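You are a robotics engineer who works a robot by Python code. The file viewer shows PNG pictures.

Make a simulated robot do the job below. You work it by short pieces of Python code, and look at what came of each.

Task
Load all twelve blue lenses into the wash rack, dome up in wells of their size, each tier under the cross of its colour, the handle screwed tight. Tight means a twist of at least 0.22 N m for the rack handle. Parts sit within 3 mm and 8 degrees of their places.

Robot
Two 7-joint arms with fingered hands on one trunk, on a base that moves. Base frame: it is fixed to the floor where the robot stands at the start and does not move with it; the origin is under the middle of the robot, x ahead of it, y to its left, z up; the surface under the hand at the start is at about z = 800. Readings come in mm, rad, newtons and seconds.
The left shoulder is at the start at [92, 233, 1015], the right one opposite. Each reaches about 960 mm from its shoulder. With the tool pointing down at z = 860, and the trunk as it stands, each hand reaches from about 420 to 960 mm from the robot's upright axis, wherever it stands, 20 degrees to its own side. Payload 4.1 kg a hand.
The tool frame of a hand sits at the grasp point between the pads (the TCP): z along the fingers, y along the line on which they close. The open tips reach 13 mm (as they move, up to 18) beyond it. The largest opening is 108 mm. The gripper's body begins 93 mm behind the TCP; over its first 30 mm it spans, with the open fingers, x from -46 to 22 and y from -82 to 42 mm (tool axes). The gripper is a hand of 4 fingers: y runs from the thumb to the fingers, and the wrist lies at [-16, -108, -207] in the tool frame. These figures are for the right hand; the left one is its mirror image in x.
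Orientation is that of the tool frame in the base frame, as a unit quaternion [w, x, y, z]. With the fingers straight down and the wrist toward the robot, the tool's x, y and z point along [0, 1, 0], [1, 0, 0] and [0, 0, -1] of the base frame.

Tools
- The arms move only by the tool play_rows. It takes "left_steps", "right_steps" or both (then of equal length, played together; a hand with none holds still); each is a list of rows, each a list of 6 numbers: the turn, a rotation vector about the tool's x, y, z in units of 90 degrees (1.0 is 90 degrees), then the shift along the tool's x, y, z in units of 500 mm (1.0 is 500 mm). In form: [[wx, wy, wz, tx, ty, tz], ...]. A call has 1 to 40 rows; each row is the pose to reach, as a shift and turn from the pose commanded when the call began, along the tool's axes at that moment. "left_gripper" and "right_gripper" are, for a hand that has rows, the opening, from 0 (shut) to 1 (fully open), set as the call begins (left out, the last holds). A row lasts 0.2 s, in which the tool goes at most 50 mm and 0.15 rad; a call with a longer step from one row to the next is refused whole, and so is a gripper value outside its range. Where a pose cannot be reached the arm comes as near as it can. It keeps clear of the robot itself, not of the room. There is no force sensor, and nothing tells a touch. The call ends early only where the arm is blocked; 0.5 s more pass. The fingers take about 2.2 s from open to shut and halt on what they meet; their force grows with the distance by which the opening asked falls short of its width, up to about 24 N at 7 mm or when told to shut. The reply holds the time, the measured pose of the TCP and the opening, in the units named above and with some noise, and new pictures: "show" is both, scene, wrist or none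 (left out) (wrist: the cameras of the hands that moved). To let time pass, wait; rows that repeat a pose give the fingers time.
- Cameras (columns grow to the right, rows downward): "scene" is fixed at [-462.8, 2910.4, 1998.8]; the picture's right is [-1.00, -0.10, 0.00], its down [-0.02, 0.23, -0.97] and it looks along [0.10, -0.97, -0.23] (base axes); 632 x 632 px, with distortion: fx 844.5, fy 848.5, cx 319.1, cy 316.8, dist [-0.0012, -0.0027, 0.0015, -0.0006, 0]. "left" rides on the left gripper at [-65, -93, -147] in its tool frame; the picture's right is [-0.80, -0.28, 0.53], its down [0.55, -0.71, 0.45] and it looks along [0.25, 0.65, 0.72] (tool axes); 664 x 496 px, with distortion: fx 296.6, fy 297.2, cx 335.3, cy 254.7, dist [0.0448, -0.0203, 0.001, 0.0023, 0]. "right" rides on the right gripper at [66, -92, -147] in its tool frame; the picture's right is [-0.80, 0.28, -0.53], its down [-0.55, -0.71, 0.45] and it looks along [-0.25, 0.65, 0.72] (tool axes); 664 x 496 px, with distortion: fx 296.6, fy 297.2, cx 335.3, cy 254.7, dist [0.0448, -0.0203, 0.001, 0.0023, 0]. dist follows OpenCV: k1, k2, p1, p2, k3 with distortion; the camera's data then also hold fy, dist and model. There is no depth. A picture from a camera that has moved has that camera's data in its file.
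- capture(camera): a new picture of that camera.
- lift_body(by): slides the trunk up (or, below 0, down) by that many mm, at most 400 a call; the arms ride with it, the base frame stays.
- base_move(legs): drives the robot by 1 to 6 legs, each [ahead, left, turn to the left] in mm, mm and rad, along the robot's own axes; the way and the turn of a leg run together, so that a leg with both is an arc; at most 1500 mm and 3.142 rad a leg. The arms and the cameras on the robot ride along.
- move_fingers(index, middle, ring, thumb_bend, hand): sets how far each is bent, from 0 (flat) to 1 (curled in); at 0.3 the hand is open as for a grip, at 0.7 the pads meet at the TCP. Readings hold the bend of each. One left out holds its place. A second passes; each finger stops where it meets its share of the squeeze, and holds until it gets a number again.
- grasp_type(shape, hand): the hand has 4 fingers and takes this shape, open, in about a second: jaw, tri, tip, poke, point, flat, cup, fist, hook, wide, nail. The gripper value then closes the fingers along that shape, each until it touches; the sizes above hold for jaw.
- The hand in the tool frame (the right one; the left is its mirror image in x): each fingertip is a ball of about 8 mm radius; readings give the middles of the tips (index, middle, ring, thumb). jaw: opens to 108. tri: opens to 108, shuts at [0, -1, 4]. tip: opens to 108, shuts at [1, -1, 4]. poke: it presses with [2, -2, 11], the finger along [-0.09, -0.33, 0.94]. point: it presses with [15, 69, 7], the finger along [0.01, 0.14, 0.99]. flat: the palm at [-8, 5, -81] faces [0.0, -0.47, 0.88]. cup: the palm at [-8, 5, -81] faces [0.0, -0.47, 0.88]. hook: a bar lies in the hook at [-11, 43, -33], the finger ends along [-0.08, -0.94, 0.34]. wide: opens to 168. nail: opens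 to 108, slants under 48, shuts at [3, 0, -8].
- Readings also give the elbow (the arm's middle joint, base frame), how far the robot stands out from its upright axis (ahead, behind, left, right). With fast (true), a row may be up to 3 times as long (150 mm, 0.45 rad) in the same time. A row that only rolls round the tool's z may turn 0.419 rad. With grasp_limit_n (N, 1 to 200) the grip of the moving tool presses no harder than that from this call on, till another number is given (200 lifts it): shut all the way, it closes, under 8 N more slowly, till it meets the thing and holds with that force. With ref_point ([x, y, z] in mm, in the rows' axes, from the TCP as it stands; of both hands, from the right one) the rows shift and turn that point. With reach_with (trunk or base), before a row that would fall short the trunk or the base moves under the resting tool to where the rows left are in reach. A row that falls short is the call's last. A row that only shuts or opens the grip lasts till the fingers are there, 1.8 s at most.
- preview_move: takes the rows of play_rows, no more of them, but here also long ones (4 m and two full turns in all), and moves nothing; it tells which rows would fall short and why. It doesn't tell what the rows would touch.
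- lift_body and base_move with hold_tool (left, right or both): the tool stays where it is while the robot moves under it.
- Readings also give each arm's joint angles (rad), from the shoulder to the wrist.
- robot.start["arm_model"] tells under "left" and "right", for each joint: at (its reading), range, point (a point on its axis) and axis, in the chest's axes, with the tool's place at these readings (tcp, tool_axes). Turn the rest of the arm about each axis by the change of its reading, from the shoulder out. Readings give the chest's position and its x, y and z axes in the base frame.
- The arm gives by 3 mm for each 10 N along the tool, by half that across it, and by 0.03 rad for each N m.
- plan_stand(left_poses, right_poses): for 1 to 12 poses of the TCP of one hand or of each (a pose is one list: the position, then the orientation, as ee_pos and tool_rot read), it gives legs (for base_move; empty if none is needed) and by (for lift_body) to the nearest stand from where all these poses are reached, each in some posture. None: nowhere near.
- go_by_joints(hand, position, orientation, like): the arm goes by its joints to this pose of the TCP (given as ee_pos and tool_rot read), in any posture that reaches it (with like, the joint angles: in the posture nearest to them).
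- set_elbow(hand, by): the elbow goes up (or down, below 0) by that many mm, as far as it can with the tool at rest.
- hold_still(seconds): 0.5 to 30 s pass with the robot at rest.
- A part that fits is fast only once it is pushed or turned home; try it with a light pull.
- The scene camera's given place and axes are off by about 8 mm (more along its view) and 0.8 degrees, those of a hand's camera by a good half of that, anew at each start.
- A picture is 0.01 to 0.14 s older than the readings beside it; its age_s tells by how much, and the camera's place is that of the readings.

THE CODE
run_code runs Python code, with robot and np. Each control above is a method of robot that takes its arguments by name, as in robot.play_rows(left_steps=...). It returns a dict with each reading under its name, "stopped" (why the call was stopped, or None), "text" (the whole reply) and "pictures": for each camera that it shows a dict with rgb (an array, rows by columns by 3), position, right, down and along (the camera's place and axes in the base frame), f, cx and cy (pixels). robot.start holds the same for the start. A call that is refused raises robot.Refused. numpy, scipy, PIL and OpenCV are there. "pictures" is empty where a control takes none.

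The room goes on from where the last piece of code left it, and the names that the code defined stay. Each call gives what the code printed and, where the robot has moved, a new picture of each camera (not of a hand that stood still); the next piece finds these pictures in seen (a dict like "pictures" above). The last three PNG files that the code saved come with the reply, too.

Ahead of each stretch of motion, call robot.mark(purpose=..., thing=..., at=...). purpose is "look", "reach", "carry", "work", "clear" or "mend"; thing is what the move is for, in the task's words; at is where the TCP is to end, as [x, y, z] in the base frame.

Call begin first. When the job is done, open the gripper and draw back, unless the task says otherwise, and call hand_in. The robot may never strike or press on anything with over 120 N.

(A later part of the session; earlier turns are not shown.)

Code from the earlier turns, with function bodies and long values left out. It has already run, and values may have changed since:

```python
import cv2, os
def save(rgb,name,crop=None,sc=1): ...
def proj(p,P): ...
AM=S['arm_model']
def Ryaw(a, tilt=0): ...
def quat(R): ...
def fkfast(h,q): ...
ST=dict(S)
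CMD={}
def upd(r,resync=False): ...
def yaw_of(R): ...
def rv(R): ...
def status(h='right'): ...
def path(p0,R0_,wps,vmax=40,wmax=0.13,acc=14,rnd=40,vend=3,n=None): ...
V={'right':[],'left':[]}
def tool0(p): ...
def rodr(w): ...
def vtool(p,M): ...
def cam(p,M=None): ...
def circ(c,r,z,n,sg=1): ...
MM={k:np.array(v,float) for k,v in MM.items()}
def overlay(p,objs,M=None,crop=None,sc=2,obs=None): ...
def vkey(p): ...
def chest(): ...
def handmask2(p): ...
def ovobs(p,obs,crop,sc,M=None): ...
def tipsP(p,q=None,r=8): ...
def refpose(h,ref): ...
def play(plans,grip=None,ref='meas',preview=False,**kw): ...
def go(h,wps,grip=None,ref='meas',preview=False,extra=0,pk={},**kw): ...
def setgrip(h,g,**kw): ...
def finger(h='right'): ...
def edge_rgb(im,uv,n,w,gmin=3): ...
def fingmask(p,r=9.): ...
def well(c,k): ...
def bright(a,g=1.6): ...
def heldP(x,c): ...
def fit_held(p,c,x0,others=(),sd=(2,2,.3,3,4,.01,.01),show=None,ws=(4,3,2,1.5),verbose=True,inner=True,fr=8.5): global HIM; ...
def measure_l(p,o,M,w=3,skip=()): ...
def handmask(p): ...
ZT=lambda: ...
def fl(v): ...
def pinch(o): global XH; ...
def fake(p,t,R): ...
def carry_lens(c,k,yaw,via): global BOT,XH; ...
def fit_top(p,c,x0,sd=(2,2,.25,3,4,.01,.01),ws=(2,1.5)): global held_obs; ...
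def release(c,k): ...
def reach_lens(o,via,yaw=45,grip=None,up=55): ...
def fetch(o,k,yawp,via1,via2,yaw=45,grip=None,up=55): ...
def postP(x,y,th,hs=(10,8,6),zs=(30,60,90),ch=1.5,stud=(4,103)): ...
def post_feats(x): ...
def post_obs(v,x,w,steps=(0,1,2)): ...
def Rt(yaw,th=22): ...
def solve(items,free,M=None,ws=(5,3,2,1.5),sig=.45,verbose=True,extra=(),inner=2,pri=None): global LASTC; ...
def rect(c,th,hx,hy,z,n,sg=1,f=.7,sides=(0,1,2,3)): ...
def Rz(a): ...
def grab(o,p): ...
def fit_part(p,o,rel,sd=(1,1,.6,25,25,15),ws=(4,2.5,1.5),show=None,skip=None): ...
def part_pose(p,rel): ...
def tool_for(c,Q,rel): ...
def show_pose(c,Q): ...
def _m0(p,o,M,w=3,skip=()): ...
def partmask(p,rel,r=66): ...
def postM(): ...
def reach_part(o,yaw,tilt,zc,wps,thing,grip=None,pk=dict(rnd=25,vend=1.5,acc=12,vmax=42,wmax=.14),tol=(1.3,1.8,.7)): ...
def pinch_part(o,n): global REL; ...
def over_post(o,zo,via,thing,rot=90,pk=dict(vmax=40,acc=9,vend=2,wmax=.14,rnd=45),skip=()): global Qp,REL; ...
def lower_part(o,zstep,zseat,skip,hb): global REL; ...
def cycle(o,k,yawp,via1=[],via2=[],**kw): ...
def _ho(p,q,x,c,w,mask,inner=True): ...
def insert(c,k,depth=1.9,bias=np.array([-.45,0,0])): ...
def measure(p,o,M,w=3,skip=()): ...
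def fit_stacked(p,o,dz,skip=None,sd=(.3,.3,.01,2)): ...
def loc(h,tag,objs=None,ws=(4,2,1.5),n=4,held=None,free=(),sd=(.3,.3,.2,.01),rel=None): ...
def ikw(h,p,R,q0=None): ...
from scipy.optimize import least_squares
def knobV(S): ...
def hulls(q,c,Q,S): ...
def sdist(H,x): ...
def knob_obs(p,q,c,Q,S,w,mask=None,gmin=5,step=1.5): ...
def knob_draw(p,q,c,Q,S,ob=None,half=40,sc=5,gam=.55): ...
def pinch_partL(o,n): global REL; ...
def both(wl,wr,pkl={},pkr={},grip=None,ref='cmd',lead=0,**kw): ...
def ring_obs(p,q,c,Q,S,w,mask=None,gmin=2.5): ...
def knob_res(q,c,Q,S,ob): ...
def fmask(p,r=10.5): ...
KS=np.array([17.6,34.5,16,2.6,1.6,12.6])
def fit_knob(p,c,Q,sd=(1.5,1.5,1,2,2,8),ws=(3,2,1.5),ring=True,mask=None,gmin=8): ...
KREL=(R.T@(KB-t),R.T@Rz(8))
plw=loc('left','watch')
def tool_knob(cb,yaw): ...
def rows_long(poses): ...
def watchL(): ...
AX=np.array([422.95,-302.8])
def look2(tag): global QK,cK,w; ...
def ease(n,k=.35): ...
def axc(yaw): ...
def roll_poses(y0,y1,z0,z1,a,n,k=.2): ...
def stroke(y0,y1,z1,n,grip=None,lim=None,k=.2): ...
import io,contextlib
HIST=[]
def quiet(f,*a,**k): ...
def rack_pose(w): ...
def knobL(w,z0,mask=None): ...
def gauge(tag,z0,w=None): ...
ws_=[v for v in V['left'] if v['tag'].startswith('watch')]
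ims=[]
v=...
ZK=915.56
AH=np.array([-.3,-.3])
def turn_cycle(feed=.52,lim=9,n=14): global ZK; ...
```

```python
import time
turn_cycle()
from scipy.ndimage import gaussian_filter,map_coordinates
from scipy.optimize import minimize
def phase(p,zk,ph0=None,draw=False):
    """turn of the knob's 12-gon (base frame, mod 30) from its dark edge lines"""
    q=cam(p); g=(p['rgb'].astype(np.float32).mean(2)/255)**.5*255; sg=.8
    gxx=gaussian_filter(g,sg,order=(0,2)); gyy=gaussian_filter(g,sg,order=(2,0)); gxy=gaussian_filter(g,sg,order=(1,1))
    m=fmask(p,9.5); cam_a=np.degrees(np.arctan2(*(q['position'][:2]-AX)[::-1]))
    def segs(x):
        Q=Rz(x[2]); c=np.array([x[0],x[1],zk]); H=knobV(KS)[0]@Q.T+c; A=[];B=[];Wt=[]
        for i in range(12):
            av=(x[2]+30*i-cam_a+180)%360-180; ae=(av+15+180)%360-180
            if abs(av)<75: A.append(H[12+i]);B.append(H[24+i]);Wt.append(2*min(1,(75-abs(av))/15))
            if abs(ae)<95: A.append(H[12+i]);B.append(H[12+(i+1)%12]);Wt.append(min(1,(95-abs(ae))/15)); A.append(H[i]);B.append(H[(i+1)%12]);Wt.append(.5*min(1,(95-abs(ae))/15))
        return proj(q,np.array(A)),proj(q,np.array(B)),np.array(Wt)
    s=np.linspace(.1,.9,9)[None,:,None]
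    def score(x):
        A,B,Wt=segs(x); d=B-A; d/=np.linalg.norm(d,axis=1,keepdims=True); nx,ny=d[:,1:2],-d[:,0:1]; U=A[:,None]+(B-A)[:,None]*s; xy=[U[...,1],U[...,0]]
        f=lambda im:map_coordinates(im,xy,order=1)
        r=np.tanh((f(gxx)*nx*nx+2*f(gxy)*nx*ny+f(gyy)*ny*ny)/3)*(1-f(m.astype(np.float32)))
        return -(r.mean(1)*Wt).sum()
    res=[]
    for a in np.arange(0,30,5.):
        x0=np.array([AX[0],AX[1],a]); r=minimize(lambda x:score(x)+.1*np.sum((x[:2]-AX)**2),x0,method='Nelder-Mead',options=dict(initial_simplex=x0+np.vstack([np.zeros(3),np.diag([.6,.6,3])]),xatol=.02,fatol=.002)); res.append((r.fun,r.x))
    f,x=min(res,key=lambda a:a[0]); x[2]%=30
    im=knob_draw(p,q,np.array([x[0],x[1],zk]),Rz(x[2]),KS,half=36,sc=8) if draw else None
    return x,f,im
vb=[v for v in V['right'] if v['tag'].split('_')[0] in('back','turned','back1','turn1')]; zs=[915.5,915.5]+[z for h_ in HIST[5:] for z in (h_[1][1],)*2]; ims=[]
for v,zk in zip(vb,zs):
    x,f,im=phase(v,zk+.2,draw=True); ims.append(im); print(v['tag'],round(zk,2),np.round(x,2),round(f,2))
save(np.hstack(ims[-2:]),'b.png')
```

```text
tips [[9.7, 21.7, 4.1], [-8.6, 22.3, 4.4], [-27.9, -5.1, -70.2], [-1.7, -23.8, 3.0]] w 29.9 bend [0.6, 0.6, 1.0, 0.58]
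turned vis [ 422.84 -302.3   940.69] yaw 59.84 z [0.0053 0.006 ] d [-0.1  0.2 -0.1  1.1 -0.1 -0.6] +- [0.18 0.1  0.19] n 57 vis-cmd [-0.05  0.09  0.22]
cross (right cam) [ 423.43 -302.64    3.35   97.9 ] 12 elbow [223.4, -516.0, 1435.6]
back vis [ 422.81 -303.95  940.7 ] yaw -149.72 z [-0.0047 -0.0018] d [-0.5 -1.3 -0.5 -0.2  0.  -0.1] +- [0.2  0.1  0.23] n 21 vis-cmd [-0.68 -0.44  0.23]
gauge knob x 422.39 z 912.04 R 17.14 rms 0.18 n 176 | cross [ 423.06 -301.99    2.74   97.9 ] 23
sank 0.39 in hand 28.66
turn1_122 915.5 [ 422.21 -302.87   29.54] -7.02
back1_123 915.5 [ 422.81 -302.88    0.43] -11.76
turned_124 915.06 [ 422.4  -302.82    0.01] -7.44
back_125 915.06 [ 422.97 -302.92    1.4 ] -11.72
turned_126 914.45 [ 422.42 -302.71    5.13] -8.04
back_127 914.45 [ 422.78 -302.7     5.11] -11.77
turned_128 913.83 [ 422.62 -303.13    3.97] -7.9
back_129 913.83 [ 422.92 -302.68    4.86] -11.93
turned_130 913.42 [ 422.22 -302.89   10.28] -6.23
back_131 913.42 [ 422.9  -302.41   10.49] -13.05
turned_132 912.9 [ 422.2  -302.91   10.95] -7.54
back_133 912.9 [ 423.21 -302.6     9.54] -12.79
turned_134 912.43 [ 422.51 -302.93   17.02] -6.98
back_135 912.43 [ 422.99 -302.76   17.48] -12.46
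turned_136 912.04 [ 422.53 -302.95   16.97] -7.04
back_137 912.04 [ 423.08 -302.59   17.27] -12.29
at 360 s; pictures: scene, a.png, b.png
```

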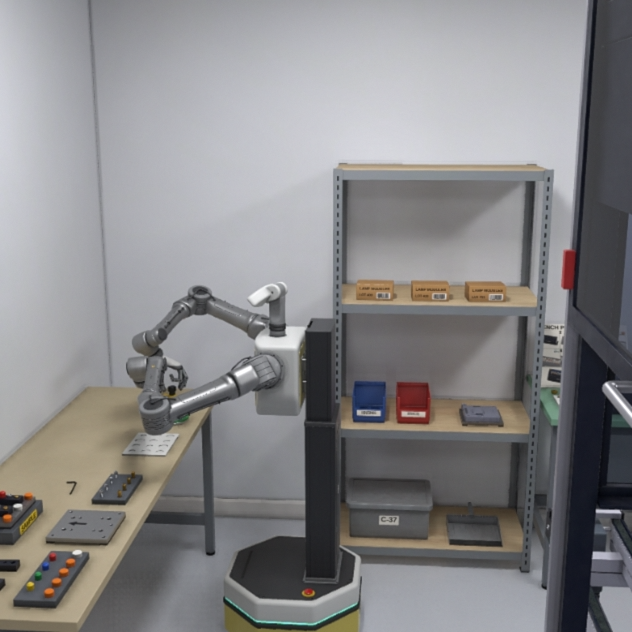

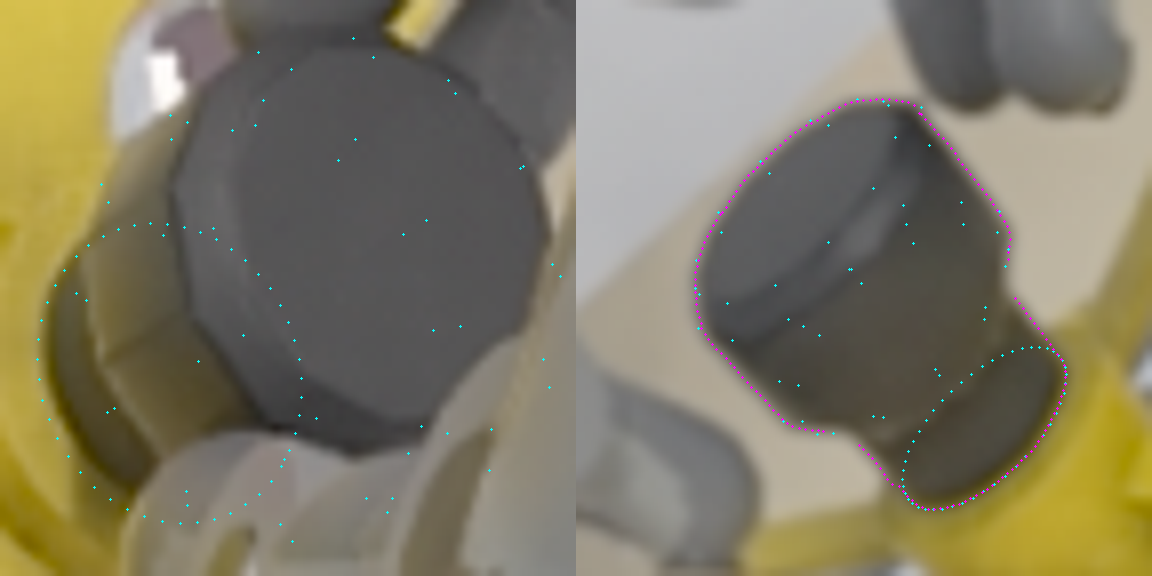

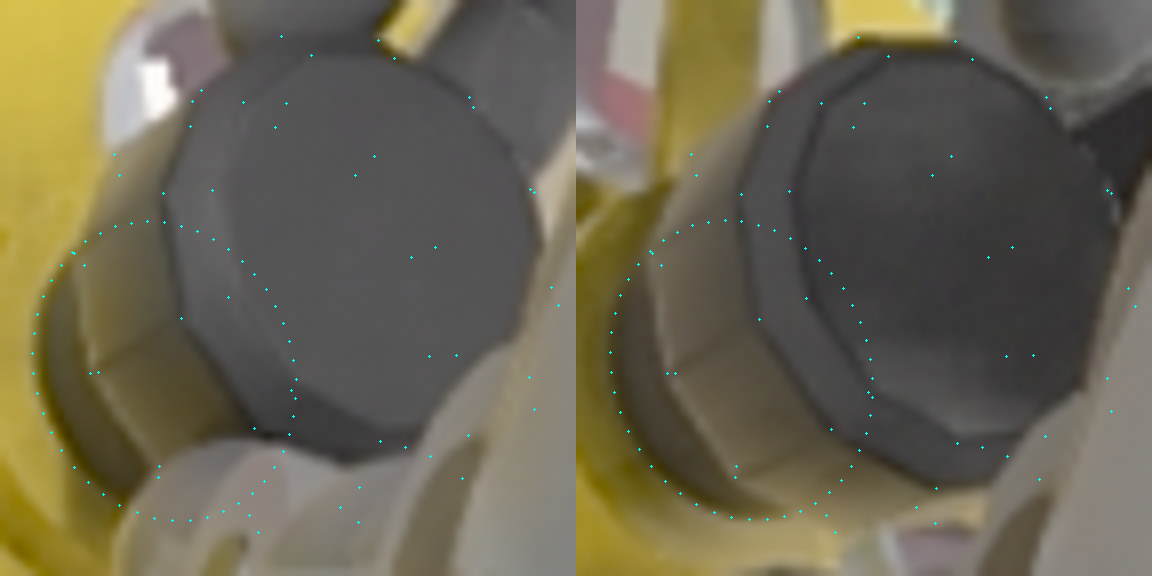

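```python
ZK=911.95; PH=17.2; YW=210.
def seg(dy,grip=None,lim=None,n=None,feed=True,tag='seg'):
    global ZK,PH,YW,IM
    z=CMD['right'][0][2]; dz=dy/360*1.25*feed; n=n or max(3,int(np.ceil(np.radians(dy)/.17))+1)
    stroke(YW,YW-dy,z-dz,n,grip=grip,lim=lim); YW-=dy
    p=loc('right',tag); t,R=vtool(p,MM); finger()
    x,f,IM=phase(p,ZK-dz+.2,draw=True); lag=(x[2]-(PH-dy)+15)%30-15
    w=watchL(); w['tool0']=tool0(plw); MM[vkey(w)]=MM[vkey(plw)].copy(); rp,m=rack_pose(w); rr,m2=rack_pose(p)
    dyaw=(yaw_of(R)-YW+180)%360-180
    print('>> yaw %.1f hand lag %.2f | phase %.1f knob lag %.1f (score %.1f) | rack L %.2f R %.2f'%(YW,dyaw,x[2],lag,f,rp[2],rr[2]),np.round(rp[:2],1),np.round(rr[:2],1))
    PH=x[2]; ZK-=dz*(1-max(0,lag)/dy); return lag,dyaw,rp[2]
def back(y1=210,n=None):
    global YW,ZK,PH,IM2
    z=CMD['right'][0][2]; robot.mark(purpose='work',thing='rack handle: wind back for the next turn',at=fl(np.r_[AX,z]))
    stroke(YW,y1,z,n or max(3,int(np.ceil((y1-YW)/15.))),grip=.47); YW=y1
    p=loc('right','back'); z1,IM2=gauge('gauge',ZK); x,f,_=phase(p,ZK+.2); print('ZK %.2f gauge %.2f phase %.1f (was %.1f)'%(ZK,z1,x[2],PH)); PH=x[2]
robot.mark(purpose='work',thing='rack handle: screw it on',at=fl(np.r_[AX,CMD['right'][0][2]-.5]))
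ok=True
for i,dy in enumerate((70,40,40)):
    lag,dyaw,ra=seg(dy,grip=0 if i==0 else None,lim=9 if i==0 else None)
    if abs(lag)>(8 if i==0 else 3.5) or abs(ra-2.75)>1.5: ok=False; break
save(IM,'a.png')
if ok: back(); save(np.hstack([IM,IM2]),'a.png')
```

```text
seg vis [ 421.9  -302.9   939.32] yaw 140.12 z [-0.0039 -0.0044] d [-0.5 -0.4  0.1 -0.1  0.1 -0. ] +- [0.1  0.18 0.22] n 21 vis-cmd [-0.93  0.06 -0.91]
tips [[9.9, 20.1, 3.9], [-9.1, 22.7, 4.4], [-26.7, -5.1, -70.3], [-1.8, -23.8, 2.9]] w 28.2 bend [0.6, 0.59, 1.0, 0.58]
>> yaw 140.0 hand lag 0.12 | phase 8.1 knob lag 0.9 (score -7.3) | rack L 2.88 R 3.25 [ 423.  -301.8] [ 422.9 -302.4]
seg vis [ 422.41 -302.63  939.52] yaw 100.00 z [-0.0078  0.0019] d [ 0.1 -0.3 -0.2  0.2 -0.2 -0.6] +- [0.12 0.16 0.21] n 41 vis-cmd [-0.29 -0.05 -0.56]
tips [[10.1, 20.0, 4.9], [-8.7, 21.9, 5.8], [-26.7, -5.1, -70.3], [-0.9, -24.4, 3.5]] w 27.6 bend [0.6, 0.59, 1.0, 0.59]
>> yaw 100.0 hand lag 0.00 | phase 0.8 knob lag 2.7 (score -8.7) | rack L 2.92 R 2.93 [ 422.9 -301.9] [ 423.2 -302.5]
seg vis [ 422.91 -302.    939.3 ] yaw 59.91 z [-0.0013  0.0017] d [-0.3  1.1  0.   0.1  0.1 -0.3] +- [0.17 0.09 0.18] n 58 vis-cmd [ 0.02  0.39 -0.65]
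tips [[9.7, 19.7, 4.1], [-8.9, 21.3, 3.8], [-26.7, -5.1, -70.3], [-1.7, -23.7, 3.3]] w 28.4 bend [0.6, 0.6, 1.0, 0.58]
>> yaw 60.0 hand lag -0.09 | phase 21.8 knob lag 1.0 (score -7.4) | rack L 2.81 R 3.32 [ 423.  -302.6] [ 423.2 -302.8]
back vis [ 423.5  -303.72  939.6 ] yaw -149.79 z [0.0009 0.0035] d [-0.4  0.1  0.2  0.2 -0.  -0.2] +- [0.18 0.1  0.23] n 22 vis-cmd [ 0.01 -0.21 -0.35]
gauge knob x 422.36 z 911.34 R 17.16 rms 0.17 n 175 | cross [ 423.15 -301.79    2.78   97.9 ] 23
ZK 911.45 gauge 911.34 phase 22.1 (was 21.8)
at 370 s; pictures: scene, a.png
```

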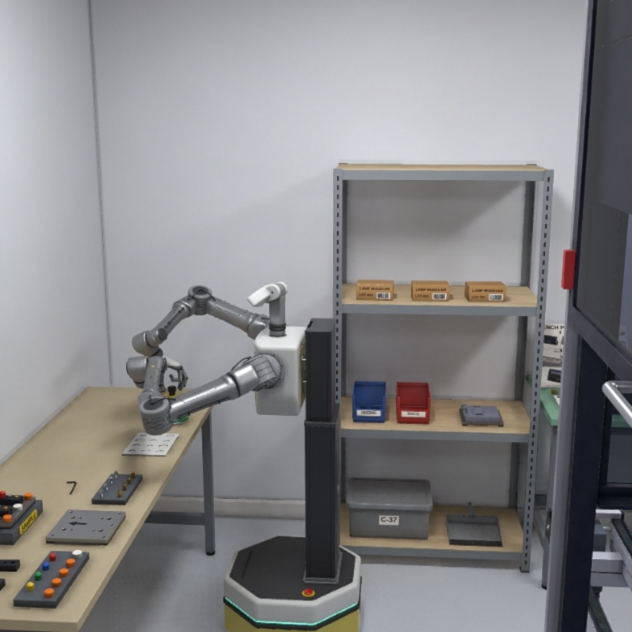

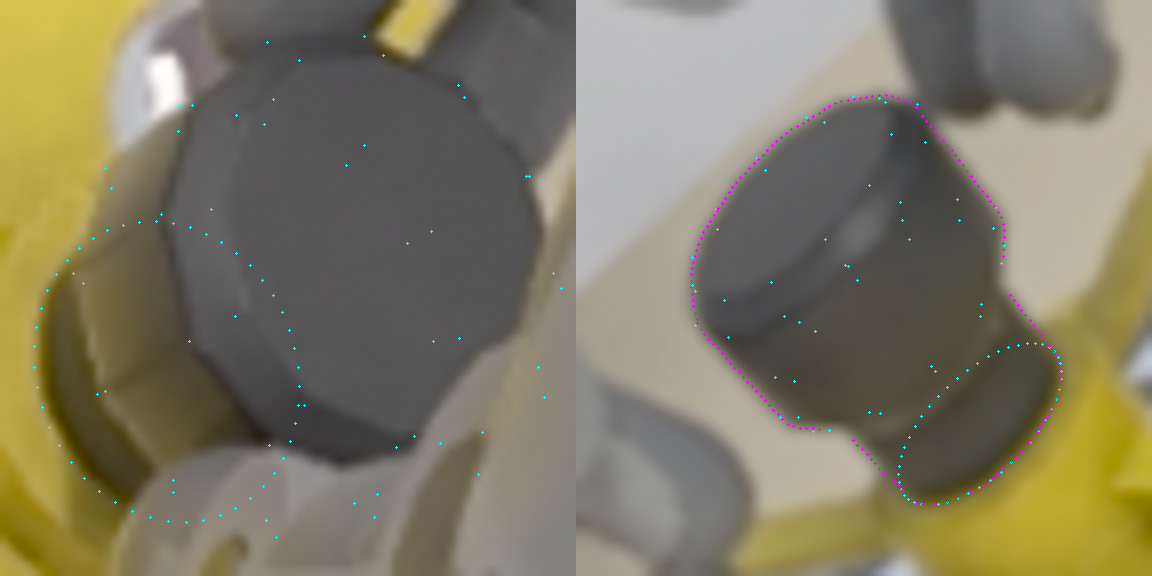

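```python
robot.mark(purpose='work',thing='rack handle: screw it on',at=fl(np.r_[AX,CMD['right'][0][2]-.5]))
ok=True
for i,dy in enumerate((37.5,)*4):
    lag,dyaw,ra=seg(dy,grip=0 if i==0 else None,lim=9 if i==0 else None)
    if abs(lag)>(7 if i==0 else 4) or abs(ra-2.8)>1.2: ok=False; break
save(IM,'a.png')
if ok: back(); save(np.hstack([IM,IM2]),'a.png')
```

```text
seg vis [ 422.86 -303.2   939.47] yaw 172.84 z [-0.003  -0.0039] d [-0.2  0.2 -0.7  0.4 -0.1  0.1] +- [0.16 0.16 0.22] n 22 vis-cmd [-0.22  0.06 -0.35]
tips [[9.2, 21.0, 4.2], [-8.5, 22.1, 3.8], [-27.1, -4.5, -70.6], [-0.8, -23.5, 2.4]] w 29.6 bend [0.6, 0.6, 1.0, 0.58]
>> yaw 172.5 hand lag 0.34 | phase 15.6 knob lag 1.0 (score -9.0) | rack L 3.00 R 3.30 [ 423.  -301.9] [ 423.  -302.5]
seg vis [ 422.4  -303.04  939.69] yaw 135.26 z [-0.0051  0.0014] d [-0.6 -0.1 -0.3 -0.   0.1  0. ] +- [0.1  0.2  0.22] n 19 vis-cmd [-0.4  -0.13  0.  ]
tips [[9.2, 21.0, 4.2], [-8.5, 22.1, 3.8], [-27.1, -4.5, -70.6], [-1.1, -23.6, 3.4]] w 30.1 bend [0.6, 0.6, 1.0, 0.58]
>> yaw 135.0 hand lag 0.26 | phase 7.4 knob lag -0.7 (score -7.9) | rack L 2.65 R 2.92 [ 423.  -301.7] [ 423.  -302.6]
seg vis [ 422.41 -302.62  939.58] yaw 97.64 z [-0.0032  0.0012] d [-0.9  0.2 -0.5  0.1  0.1 -0.1] +- [0.13 0.17 0.21] n 43 vis-cmd [-0.29 -0.06  0.02]
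tips [[10.0, 20.4, 4.7], [-8.5, 22.1, 3.8], [-27.1, -4.5, -70.6], [-1.1, -23.6, 3.4]] w 29.8 bend [0.6, 0.59, 1.0, 0.58]
>> yaw 97.5 hand lag 0.14 | phase 1.5 knob lag 1.6 (score -9.1) | rack L 2.00 R 2.06 [ 422.9 -301.8] [ 423.2 -302.5]
seg vis [ 422.64 -302.3   939.98] yaw 60.07 z [ 0.0012 -0.0035] d [ 0.  -0.  -0.   1.1 -0.1 -0.1] +- [0.17 0.1  0.19] n 58 vis-cmd [-0.25  0.09  0.55]
tips [[10.0, 20.4, 4.7], [-8.5, 22.1, 3.8], [-27.1, -4.5, -70.6], [-1.1, -23.6, 3.4]] w 28.6 bend [0.6, 0.59, 1.0, 0.59]
>> yaw 60.0 hand lag 0.07 | phase 25.8 knob lag 1.8 (score -7.7) | rack L 0.78 R 1.50 [ 423.  -301.6] [ 423.3 -302.3]
at 379 s; pictures: scene, right, a.png
```

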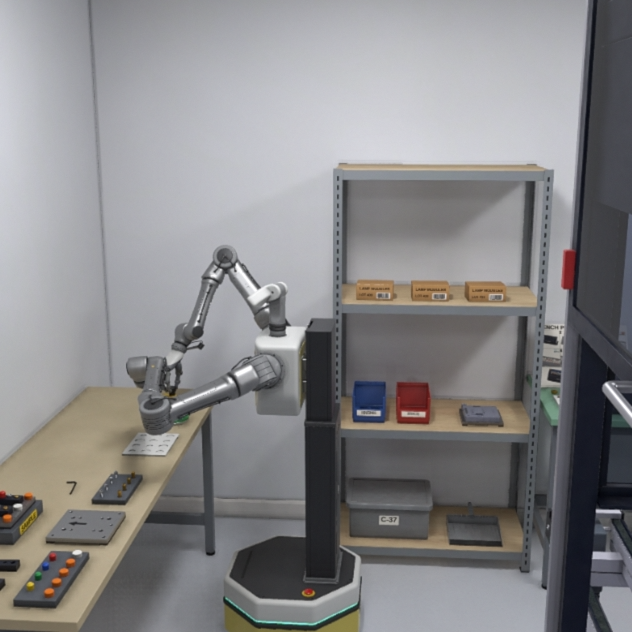

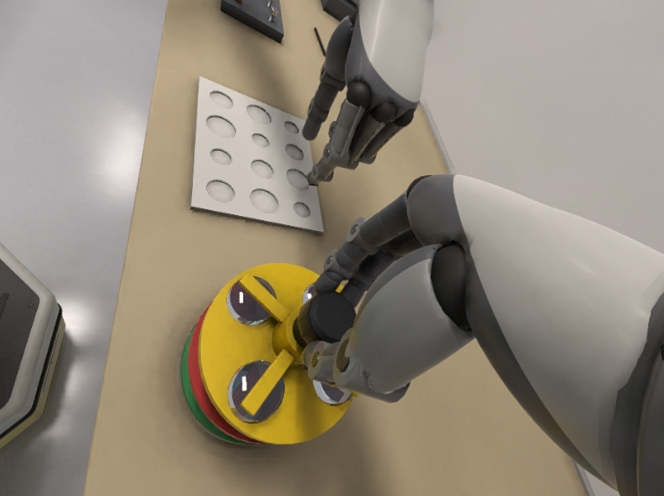

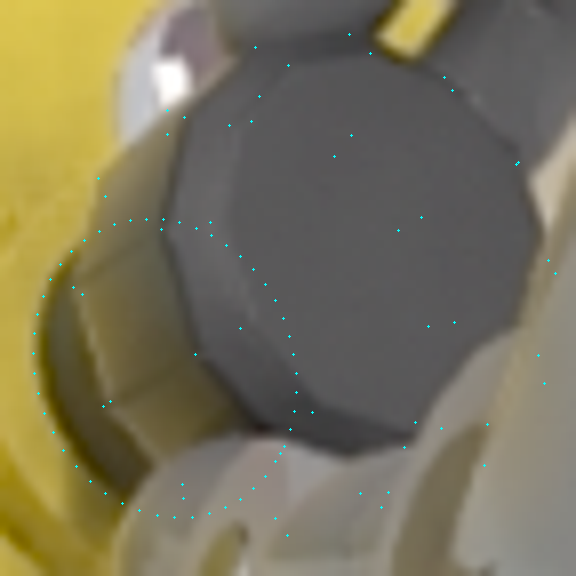

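```python
back(195); wref=HIST[-1][3]
robot.mark(purpose='work',thing='rack handle: tighten it',at=fl(np.r_[AX,CMD['right'][0][2]]))
tot=0
for i,dy in enumerate((20,)*5):
    lag,dyaw,ra=seg(dy,grip=0 if i==0 else None,lim=22 if i==0 else None); tot+=lag
    if tot>5 or dyaw>.55 or ra<0: break
w=V['left'][-1]
save(np.hstack([IM,IM2]),'a.png')
save(np.hstack([bright(cv2.resize(v['rgb'][90:260,260:410],None,fx=5,fy=5,interpolation=cv2.INTER_CUBIC),1.2) for v in (HIST[-2][3],w)]),'b.png')
```

```text
back vis [ 422.08 -303.94  940.68] yaw -165.08 z [-0.0032  0.002 ] d [-0.3 -1.  -0.7 -0.7 -0.4 -0.9] +- [0.18 0.13 0.22] n 28 vis-cmd [-1.24 -0.51  1.25]
gauge knob x 422.44 z 910.96 R 17.16 rms 0.19 n 175 | cross [ 423.07 -301.75    1.05   97.9 ] 24
ZK 910.94 gauge 910.96 phase 26.5 (was 25.8)
seg vis [ 422.18 -302.6   940.31] yaw 175.27 z [-0.0043 -0.0026] d [-0.6  0.2 -0.5  0.4 -0.   0.1] +- [0.15 0.14 0.21] n 24 vis-cmd [-0.92  0.68  0.95]
tips [[11.1, 19.1, 3.7], [-8.9, 20.6, 4.1], [-27.0, -3.7, -71.0], [-0.5, -23.6, 3.0]] w 25.9 bend [0.61, 0.6, 1.0, 0.57]
>> yaw 175.0 hand lag 0.27 | phase 9.2 knob lag 2.7 (score -6.9) | rack L 0.29 R 0.38 [ 422.5 -301.8] [ 423.2 -302.5]
seg vis [ 422.15 -302.81  940.29] yaw 155.51 z [-0.0028  0.0032] d [-0.3  0.2 -0.5  0.1  0.1  0.6] +- [0.11 0.17 0.22] n 28 vis-cmd [-0.78  0.3   1.  ]
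tips [[11.1, 19.1, 3.7], [-8.5, 20.8, 4.6], [-27.0, -3.7, -71.0], [-0.5, -23.6, 3.0]] w 25.4 bend [0.62, 0.6, 1.0, 0.58]
>> yaw 155.0 hand lag 0.51 | phase 23.0 knob lag 3.8 (score -7.5) | rack L -0.23 R 0.39 [ 423.  -301.3] [ 422.7 -302.4]
at 386 s; pictures: scene, right, a.png, b.png
```

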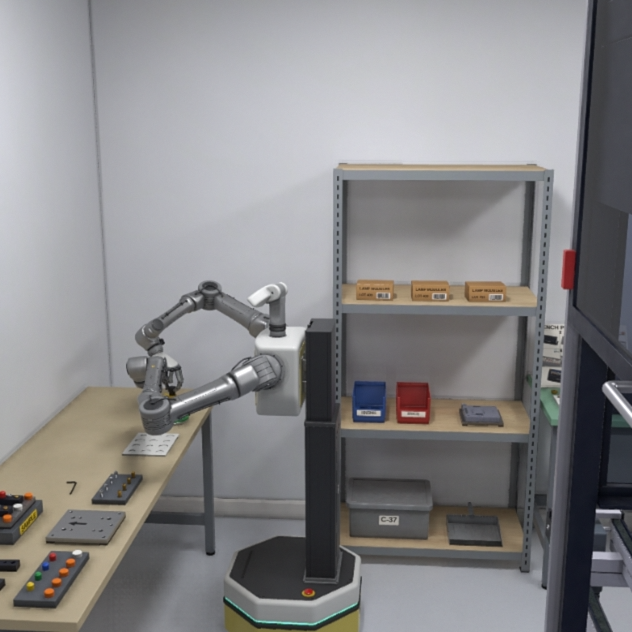

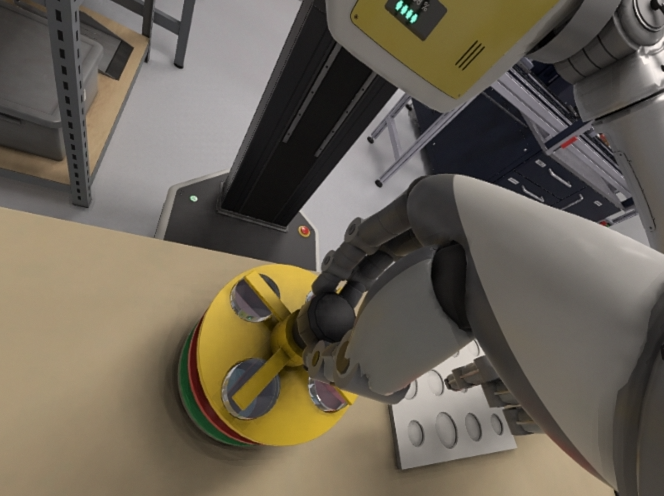

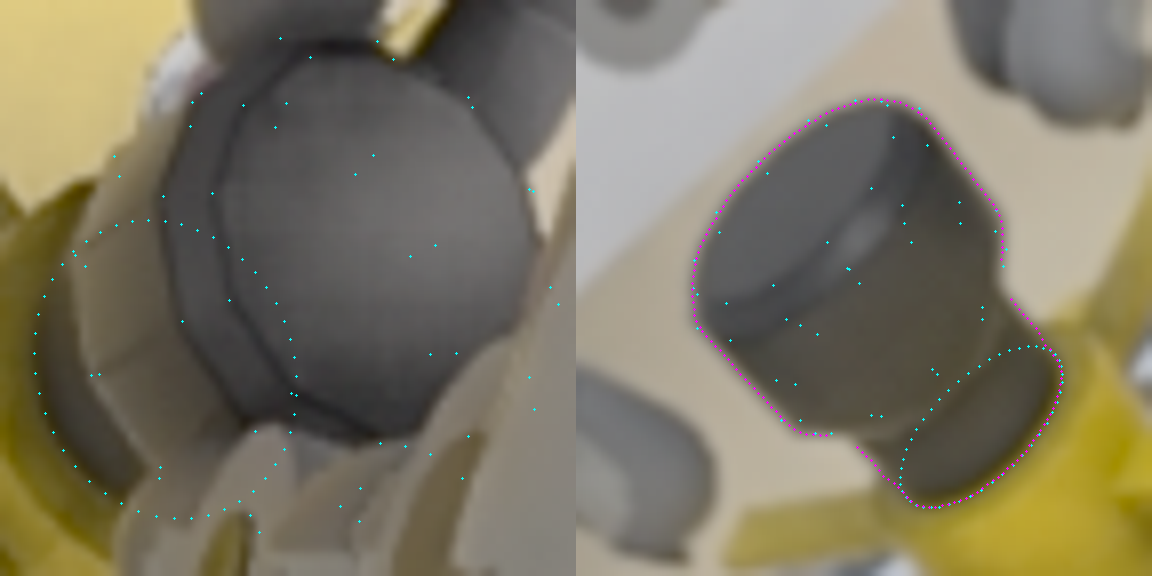

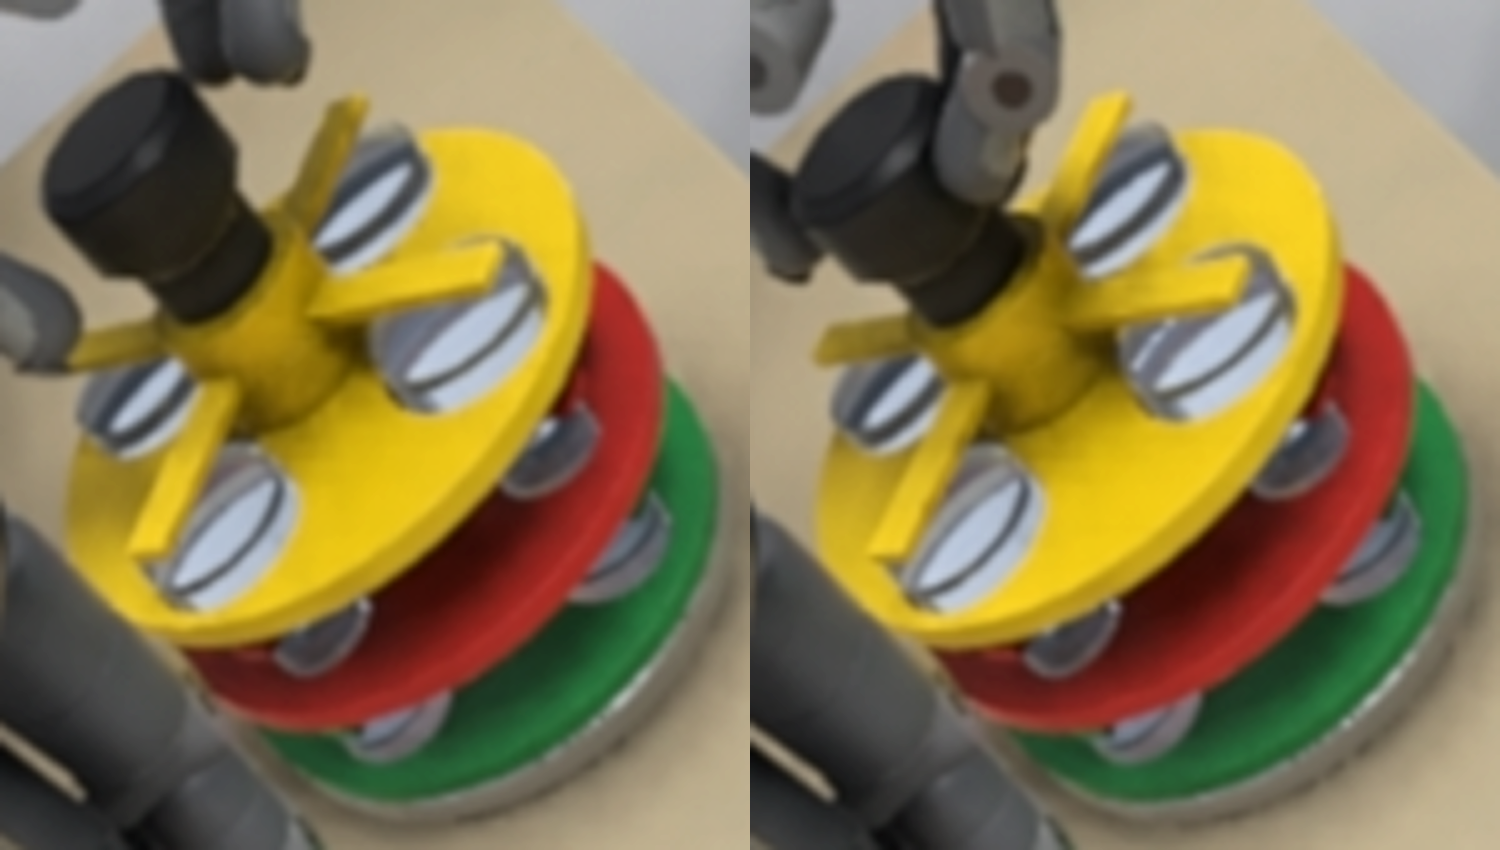

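```python
def tier_shift(a,b):
    out=[]
    for (u0,v0,u1,v1) in ((372,188,396,212),(328,225,352,244),(358,168,382,192),(332,135,372,175)):
        A=a['rgb'][v0:v1,u0:u1].astype(np.float32).mean(2); W=np.eye(2,3,dtype=np.float32); W[:,2]=[u0,v0]
        try: _,W=cv2.findTransformECC(A,b['rgb'].astype(np.float32).mean(2),W,cv2.MOTION_TRANSLATION,(3,60,1e-5),None,1); out.append(np.round(W[:,2]-[u0,v0],2).tolist())
        except Exception as e: out.append(None)
    return out
w0=HIST[-2][3]; print('green,green,red,yellow px',tier_shift(w0,V['left'][-1]))
for i in range(2):
    lag,dyaw,ra=seg(15); print('green,green,red,yellow px',tier_shift(w0,V['left'][-1]))
    if lag>7 or dyaw>.9 or ra<-2: break
save(IM,'a.png')
```

```text
green,green,red,yellow px [[-0.03, 0.2], [-0.01, 0.22], [0.17, 0.32], [-0.28, 1.56]]
seg vis [ 421.04 -303.79  940.07] yaw 140.18 z [-0.0047 -0.0021] d [-1.3 -0.1 -0.3 -0.   0.2  0. ] +- [0.1  0.18 0.22] n 21 vis-cmd [-1.79 -0.83  0.83]
tips [[9.9, 19.8, 3.5], [-9.2, 21.0, 3.8], [-27.0, -3.7, -71.0], [-0.7, -22.6, 2.5]] w 25.4 bend [0.62, 0.6, 1.0, 0.58]
>> yaw 140.0 hand lag 0.18 | phase 9.4 knob lag 1.5 (score -7.0) | rack L -1.62 R -1.26 [ 423.2 -301.1] [ 422.9 -302.4]
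green,green,red,yellow px [[-0.64, 1.4], [-1.0, 0.72], [-0.64, 1.51], [-0.99, 3.08]]
seg vis [ 420.71 -303.45  940.42] yaw 125.28 z [-0.0044  0.001 ] d [-1.8 -0.1 -0.3 -0.1  0.3  0. ] +- [0.1  0.2  0.22] n 20 vis-cmd [-2.05 -0.64  1.24]
tips [[10.5, 18.0, 4.4], [-9.2, 21.0, 3.8], [-27.0, -3.7, -71.0], [-1.0, -24.0, 3.7]] w 24.9 bend [0.62, 0.6, 1.0, 0.58]
>> yaw 125.0 hand lag 0.28 | phase 27.0 knob lag 2.6 (score -7.9) | rack L -4.67 R -5.24 [ 423.3 -301.3] [ 422.9 -302.6]
green,green,red,yellow px [[-2.08, 3.73], [-3.08, 1.2], [-2.71, 4.46], [-2.75, 6.11]]
at 388 s; pictures: scene, right, a.png
```

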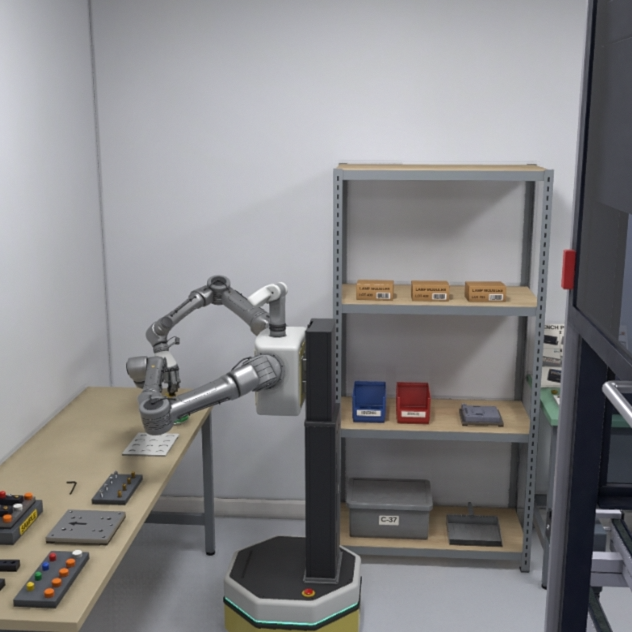

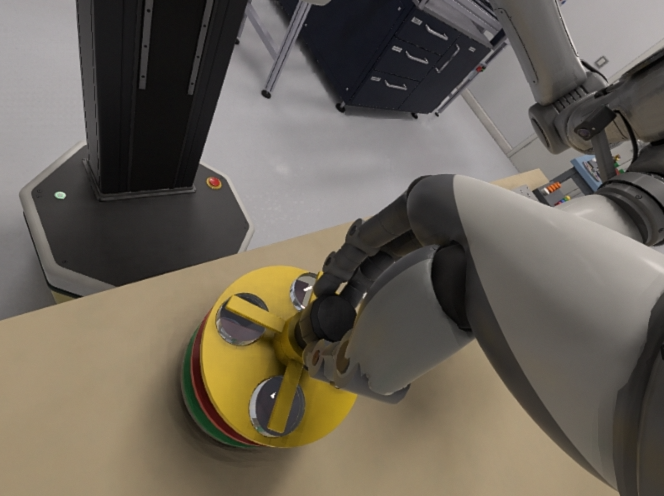

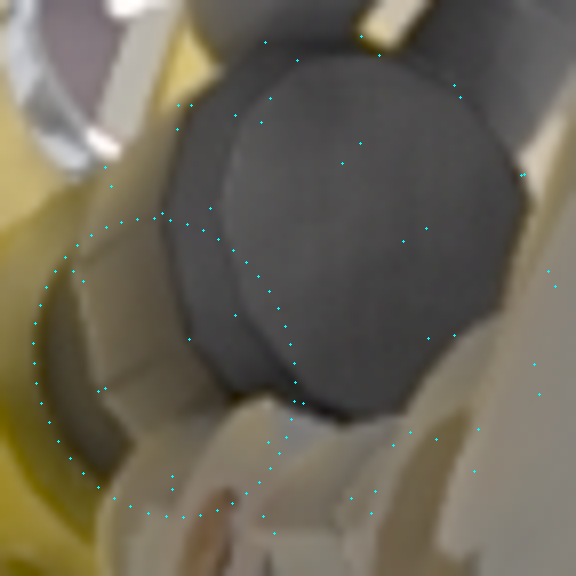

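```python
back(210); print(ST['right_elbow'])
w=HIST[-1][3]; RC=np.array([423.1,-302.6]); ang=-5.0+90+1
def Rpoke(yaw,al): return Ryaw(yaw)@rodr([np.radians(-al),0,0])
RP=Rpoke(ang-180,52); u=np.array([np.cos(np.radians(ang)),np.sin(np.radians(ang))]); BALL=np.r_[RC+54*u,892.7]
tp0=np.array([-2.7,.6,3.5]); q_,e_,m_,pts=ikw('left',BALL-RP@tp0,RP); print(np.round(q_,2),e_,m_,np.round(pts[3]))
wl=[(BALL-RP@tp0+np.r_[u*35,32],RP),(BALL-RP@tp0+[0,0,14],RP)]
print(go('left',wl+[(BALL-RP@tp0+[0,0,-4],RP)],ref='cmd',preview=True))
print(play({'right':roll_poses(210,90,939,939,AH,12)},None,'cmd',True)[:200])
```

```text
back vis [ 421.55 -304.88  939.77] yaw -150.03 z [0.0019 0.0007] d [-1.5 -0.7  0.3  0.   0.1 -0.3] +- [0.21 0.11 0.23] n 22 vis-cmd [-1.94 -1.37  0.58]
gauge knob x 423.97 z 910.83 R 17.20 rms 0.18 n 175 | cross [ 424.09 -301.42   -6.01   97.89] 23
ZK 910.73 gauge 910.83 phase 26.9 (was 27.0)
[346.0, -517.8, 1261.9]
[ 0.53  0.38 -0.47  1.95  1.75 -0.94 -0.81] 2.5724984704745942e-05 0.563835654606865 [214. 193. 825.]
every row is in reach
left fingertips at the last pose, as now bent (base frame): [[428.0, -267.0, 914.0], [442.0, -203.0, 921.0], [460.0, -195.0, 923.0], [434.0, -228.0, 865.0]]
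every row is in reach
right fingertips at the last pose, as now bent (base frame): [[412.0, -270.0, 935.0], [431.0, -270.0, 935.0], [449.0, -311.0, 999.0], [425.0, -337.0, 937.0]]
at 391 s; pictures: scene, right
```

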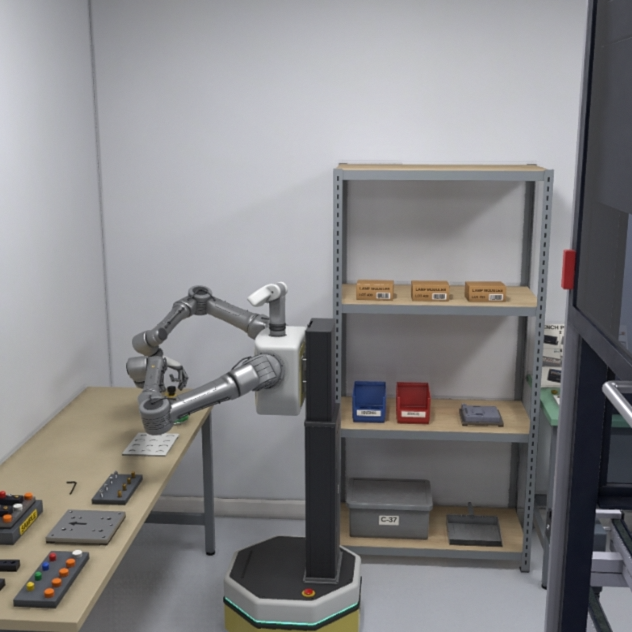

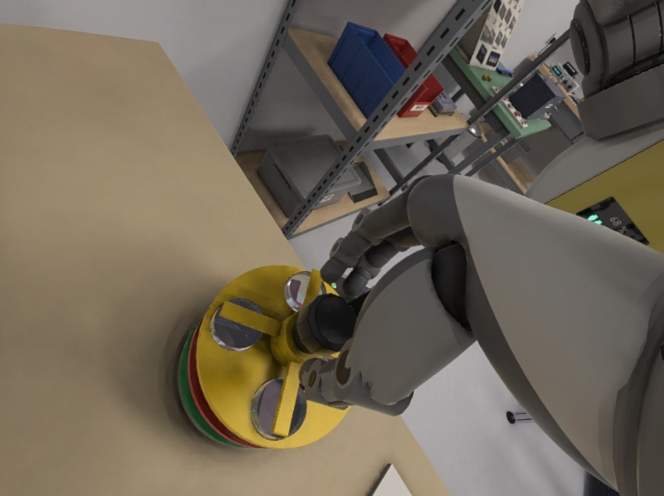

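```python
AX=np.array([424.4,-302.35]); OFF=np.array([1.3,.45])
def axc(yaw): return np.array([np.interp(yaw,[90,210],[423.0,423.6]),np.interp(yaw,[90,210],[-302.8,-303.1])])+OFF
MM['tier_y']=np.array([424.5,-302.4,-4.5,78.1]); RC=AX.copy(); print(ST['left_elbow'],np.round(ST['left_joint angles'],2))
for al in (52,45):
  for yawoff in (0,-15):
    RP=Rpoke(ang-180+yawoff,al); BALL=np.r_[RC+54*u,892.7]; wl=[(BALL-RP@tp0+np.r_[u*35,32],RP),(BALL-RP@tp0+[0,0,14],RP)]
    q_=np.array(ST['left_joint angles'])
    for P_,R_ in path(*CMD['left'],wl,vmax=5,wmax=.016,acc=5): q_,e_,m_,pts=ikw('left',P_,R_,q_)
    print(al,yawoff,np.round(q_,2),round(m_,2),'elbow',np.round(pts[3]),'wrist',np.round(pts[5]))
```

```text
[313.3, 288.6, 1039.9] [ 1.06  0.84 -0.87  2.12  1.54 -1.2  -0.18]
52 0 [ 0.53  0.35 -0.42  1.97  1.71 -0.98 -0.77] 0.55 elbow [215. 182. 821.] wrist [463. -18. 951.]
52 -15 [ 0.64  0.28 -0.35  1.72  1.93 -1.28 -0.95] 0.68 elbow [252. 148. 842.] wrist [522. -34. 951.]
45 0 [ 0.62  0.45 -0.54  2.    1.65 -0.92 -0.64] 0.51 elbow [243. 209. 854.] wrist [463. -25. 979.]
45 -15 [ 0.71  0.34 -0.43  1.77  1.89 -1.25 -0.87] 0.74 elbow [270. 165. 864.] wrist [519. -41. 979.]
at 391 s; pictures: none, as the robot has not moved
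```

```python
RP=Rpoke(ang-180-5,48); PRE=BALL-RP@tp0+np.r_[u*45,35]; cp,cR=chest(); q0=np.array(ST['left_joint angles']); best=[]
for d in np.linspace(0,1.6,9):
    q_,e_,m_,pts=ikw('left',PRE,RP,np.array([.62,.45,-.54,2.,1.65,-.92,-.64])+d*np.array([.5,.45,-.6,0,.0,.6,0]))
    print(round(d,1),np.round(q_,2),round(e_,4),round(m_,2),'elbow',np.round(pts[3])); best.append((abs(pts[3][2]-985),q_))
qT=min(best,key=lambda a:a[0])[1]
for s in np.linspace(0,1,7):
    t_,R_,pts,_=fkfast('left',q0+(qT-q0)*s); print(np.round(cR@t_+cp),np.round(cR@pts[3]+cp))
```

```text
0.0 [ 0.59  0.43 -0.35  1.95  1.84 -1.12 -0.76] 0.0 0.56 elbow [235. 210. 848.]
0.2 [ 0.59  0.43 -0.35  1.95  1.84 -1.12 -0.76] 0.0 0.56 elbow [235. 210. 848.]
0.4 [ 0.59  0.43 -0.35  1.95  1.84 -1.12 -0.76] 0.0 0.56 elbow [235. 210. 849.]
0.6 [ 0.6   0.44 -0.36  1.95  1.84 -1.11 -0.76] 0.0 0.56 elbow [236. 212. 850.]
0.8 [ 0.6   0.45 -0.37  1.95  1.85 -1.11 -0.77] 0.0 0.56 elbow [237. 214. 852.]
1.0 [ 0.6   0.45 -0.37  1.95  1.85 -1.1  -0.77] 0.0 0.56 elbow [237. 215. 852.]
1.2 [ 0.6   0.45 -0.37  1.95  1.85 -1.1  -0.77] 0.0 0.56 elbow [237. 215. 853.]
1.4 [ 0.6   0.45 -0.37  1.95  1.85 -1.1  -0.77] 0.0 0.56 elbow [237. 215. 853.]
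1.6 [ 1.24  0.92 -1.63  1.84  0.34  0.59  0.87] 0.0 0.67 elbow [ 319.  299. 1087.]
[ 447. -117.  909.] [ 313.  292. 1039.]
[ 497. -151.  911.] [ 315.  292. 1047.]
[ 534. -177.  922.] [ 317.  293. 1055.]
[ 548. -197.  937.] [ 318.  294. 1063.]
[ 535. -212.  947.] [ 319.  295. 1071.]
[ 495. -216.  946.] [ 319.  297. 1079.]
[ 434. -201.  930.] [ 319.  299. 1087.]
at 391 s; pictures: none, as the robot has not moved
```

```python
def ik_el(h,P_,R_,q0,ze):
    cp,cR=chest()
    def f(q):
        t_,Rr,pts,_=fkfast(h,q); return np.r_[cR@t_+cp-P_,rv(R_@(cR@Rr).T)*300,((cR@pts[3]+cp)[2]-ze)*.3]
    s=least_squares(f,q0); RG=AM[h]['RG']; return s.x,np.abs(s.fun).max(),np.min(np.minimum(s.x-RG[:,0],RG[:,1]-s.x))
q_=np.array([.59,.43,-.35,1.95,1.84,-1.12,-.76]); sol={}
for ze in (880,910,940,970,1000,1030):
    q_,e_,m_=ik_el('left',PRE,RP,q_,ze); sol[ze]=q_.copy(); dev=[]
    for s in np.linspace(0,1,7):
        t_,R_,pts,_=fkfast('left',q0+(q_-q0)*s); dev.append(np.round(cR@t_+cp).astype(int).tolist())
    print(ze,np.round(q_,2),round(e_,3),round(m_,2),np.round(cR@pts[3]+cp),dev[1::2])
```

```text
880 [ 0.65  0.56 -0.48  1.95  1.95 -0.98 -0.82] 0.0 0.57 [249. 244. 880.] [[439, -138, 906], [428, -174, 910], [429, -196, 922]]
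910 [ 0.72  0.65 -0.58  1.94  2.06 -0.87 -0.88] 0.0 0.57 [261. 267. 910.] [[438, -136, 905], [427, -171, 908], [428, -195, 921]]
940 [ 0.78  0.72 -0.68  1.93  2.17 -0.78 -0.95] 0.0 0.58 [272. 283. 940.] [[437, -135, 904], [424, -168, 907], [427, -193, 921]]
970 [ 0.86  0.78 -0.78  1.92  2.3  -0.71 -1.05] 0.0 0.56 [282. 294. 970.] [[435, -134, 903], [421, -167, 906], [424, -193, 921]]
1000 [ 0.94  0.83 -0.89  1.9   2.45 -0.65 -1.16] 0.0 0.41 [ 292.  301. 1000.] [[433, -134, 902], [415, -166, 905], [422, -193, 921]]
1030 [ 1.02  0.87 -1.    1.87  2.62 -0.61 -1.29] 0.0 0.25 [ 302.  304. 1030.] [[430, -133, 901], [409, -166, 904], [418, -193, 921]]
at 391 s; pictures: none, as the robot has not moved
```

```python
robot.mark(purpose='reach',thing='wash rack: steady it while the handle is tightened',at=fl(BALL-RP@tp0))
upd(robot.grasp_type(shape='poke',hand='left')); finger('left')
r=robot.go_by_joints(hand='left',position=fl(PRE),orientation=[float(v) for v in quat(RP)],like=[float(v) for v in sol[970]]); upd(r); CMD['left']=(PRE.copy(),RP.copy())
status('left'); finger('left'); print(ST['left_elbow'])
pl=loc('left','pre'); save(bright(overlay(pl,tipsP(pl)[:1]+[circ(RC,63.5,884.7,90)[0],circ(BALL,3,884.7,12)[0]],sc=2),1.2),'a.png')
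```

```text
tips [[-1.1, 4.1, 4.7], [10.1, -4.4, -48.2], [27.2, -8.1, -53.2], [-6.4, -1.5, -42.8]] w 0.0 bend [0.68, 0.91, 0.92, 1.0]
left t 394.6 pos [ 434.6 -200.1  929.7] yaw -98.9 z-axis [-0.12  -0.732 -0.671] meas-cmd [0.2 0.9 0.1] [ 0.003  0.003 -0.002] grip 0.0 q [ 0.82  0.76 -0.73  1.94  2.24 -0.74 -0.99]
tips [[-3.0, 1.3, 2.7], [10.3, -4.5, -50.2], [26.4, -8.3, -58.8], [-6.4, -2.3, -44.0]] w 0.0 bend [0.71, 0.93, 0.95, 1.0]
[277.0, 292.5, 959.9]
pre vis [ 434.61 -200.79  930.37] yaw -98.94 z [-0.1188 -0.7325] d [ 0.2 -0.5  0.5  0.  -0.2  0.1] +- [0.23 0.44 0.19] n 20 vis-cmd [0.17 0.26 0.78]
at 395 s; pictures: scene, left, a.png
```

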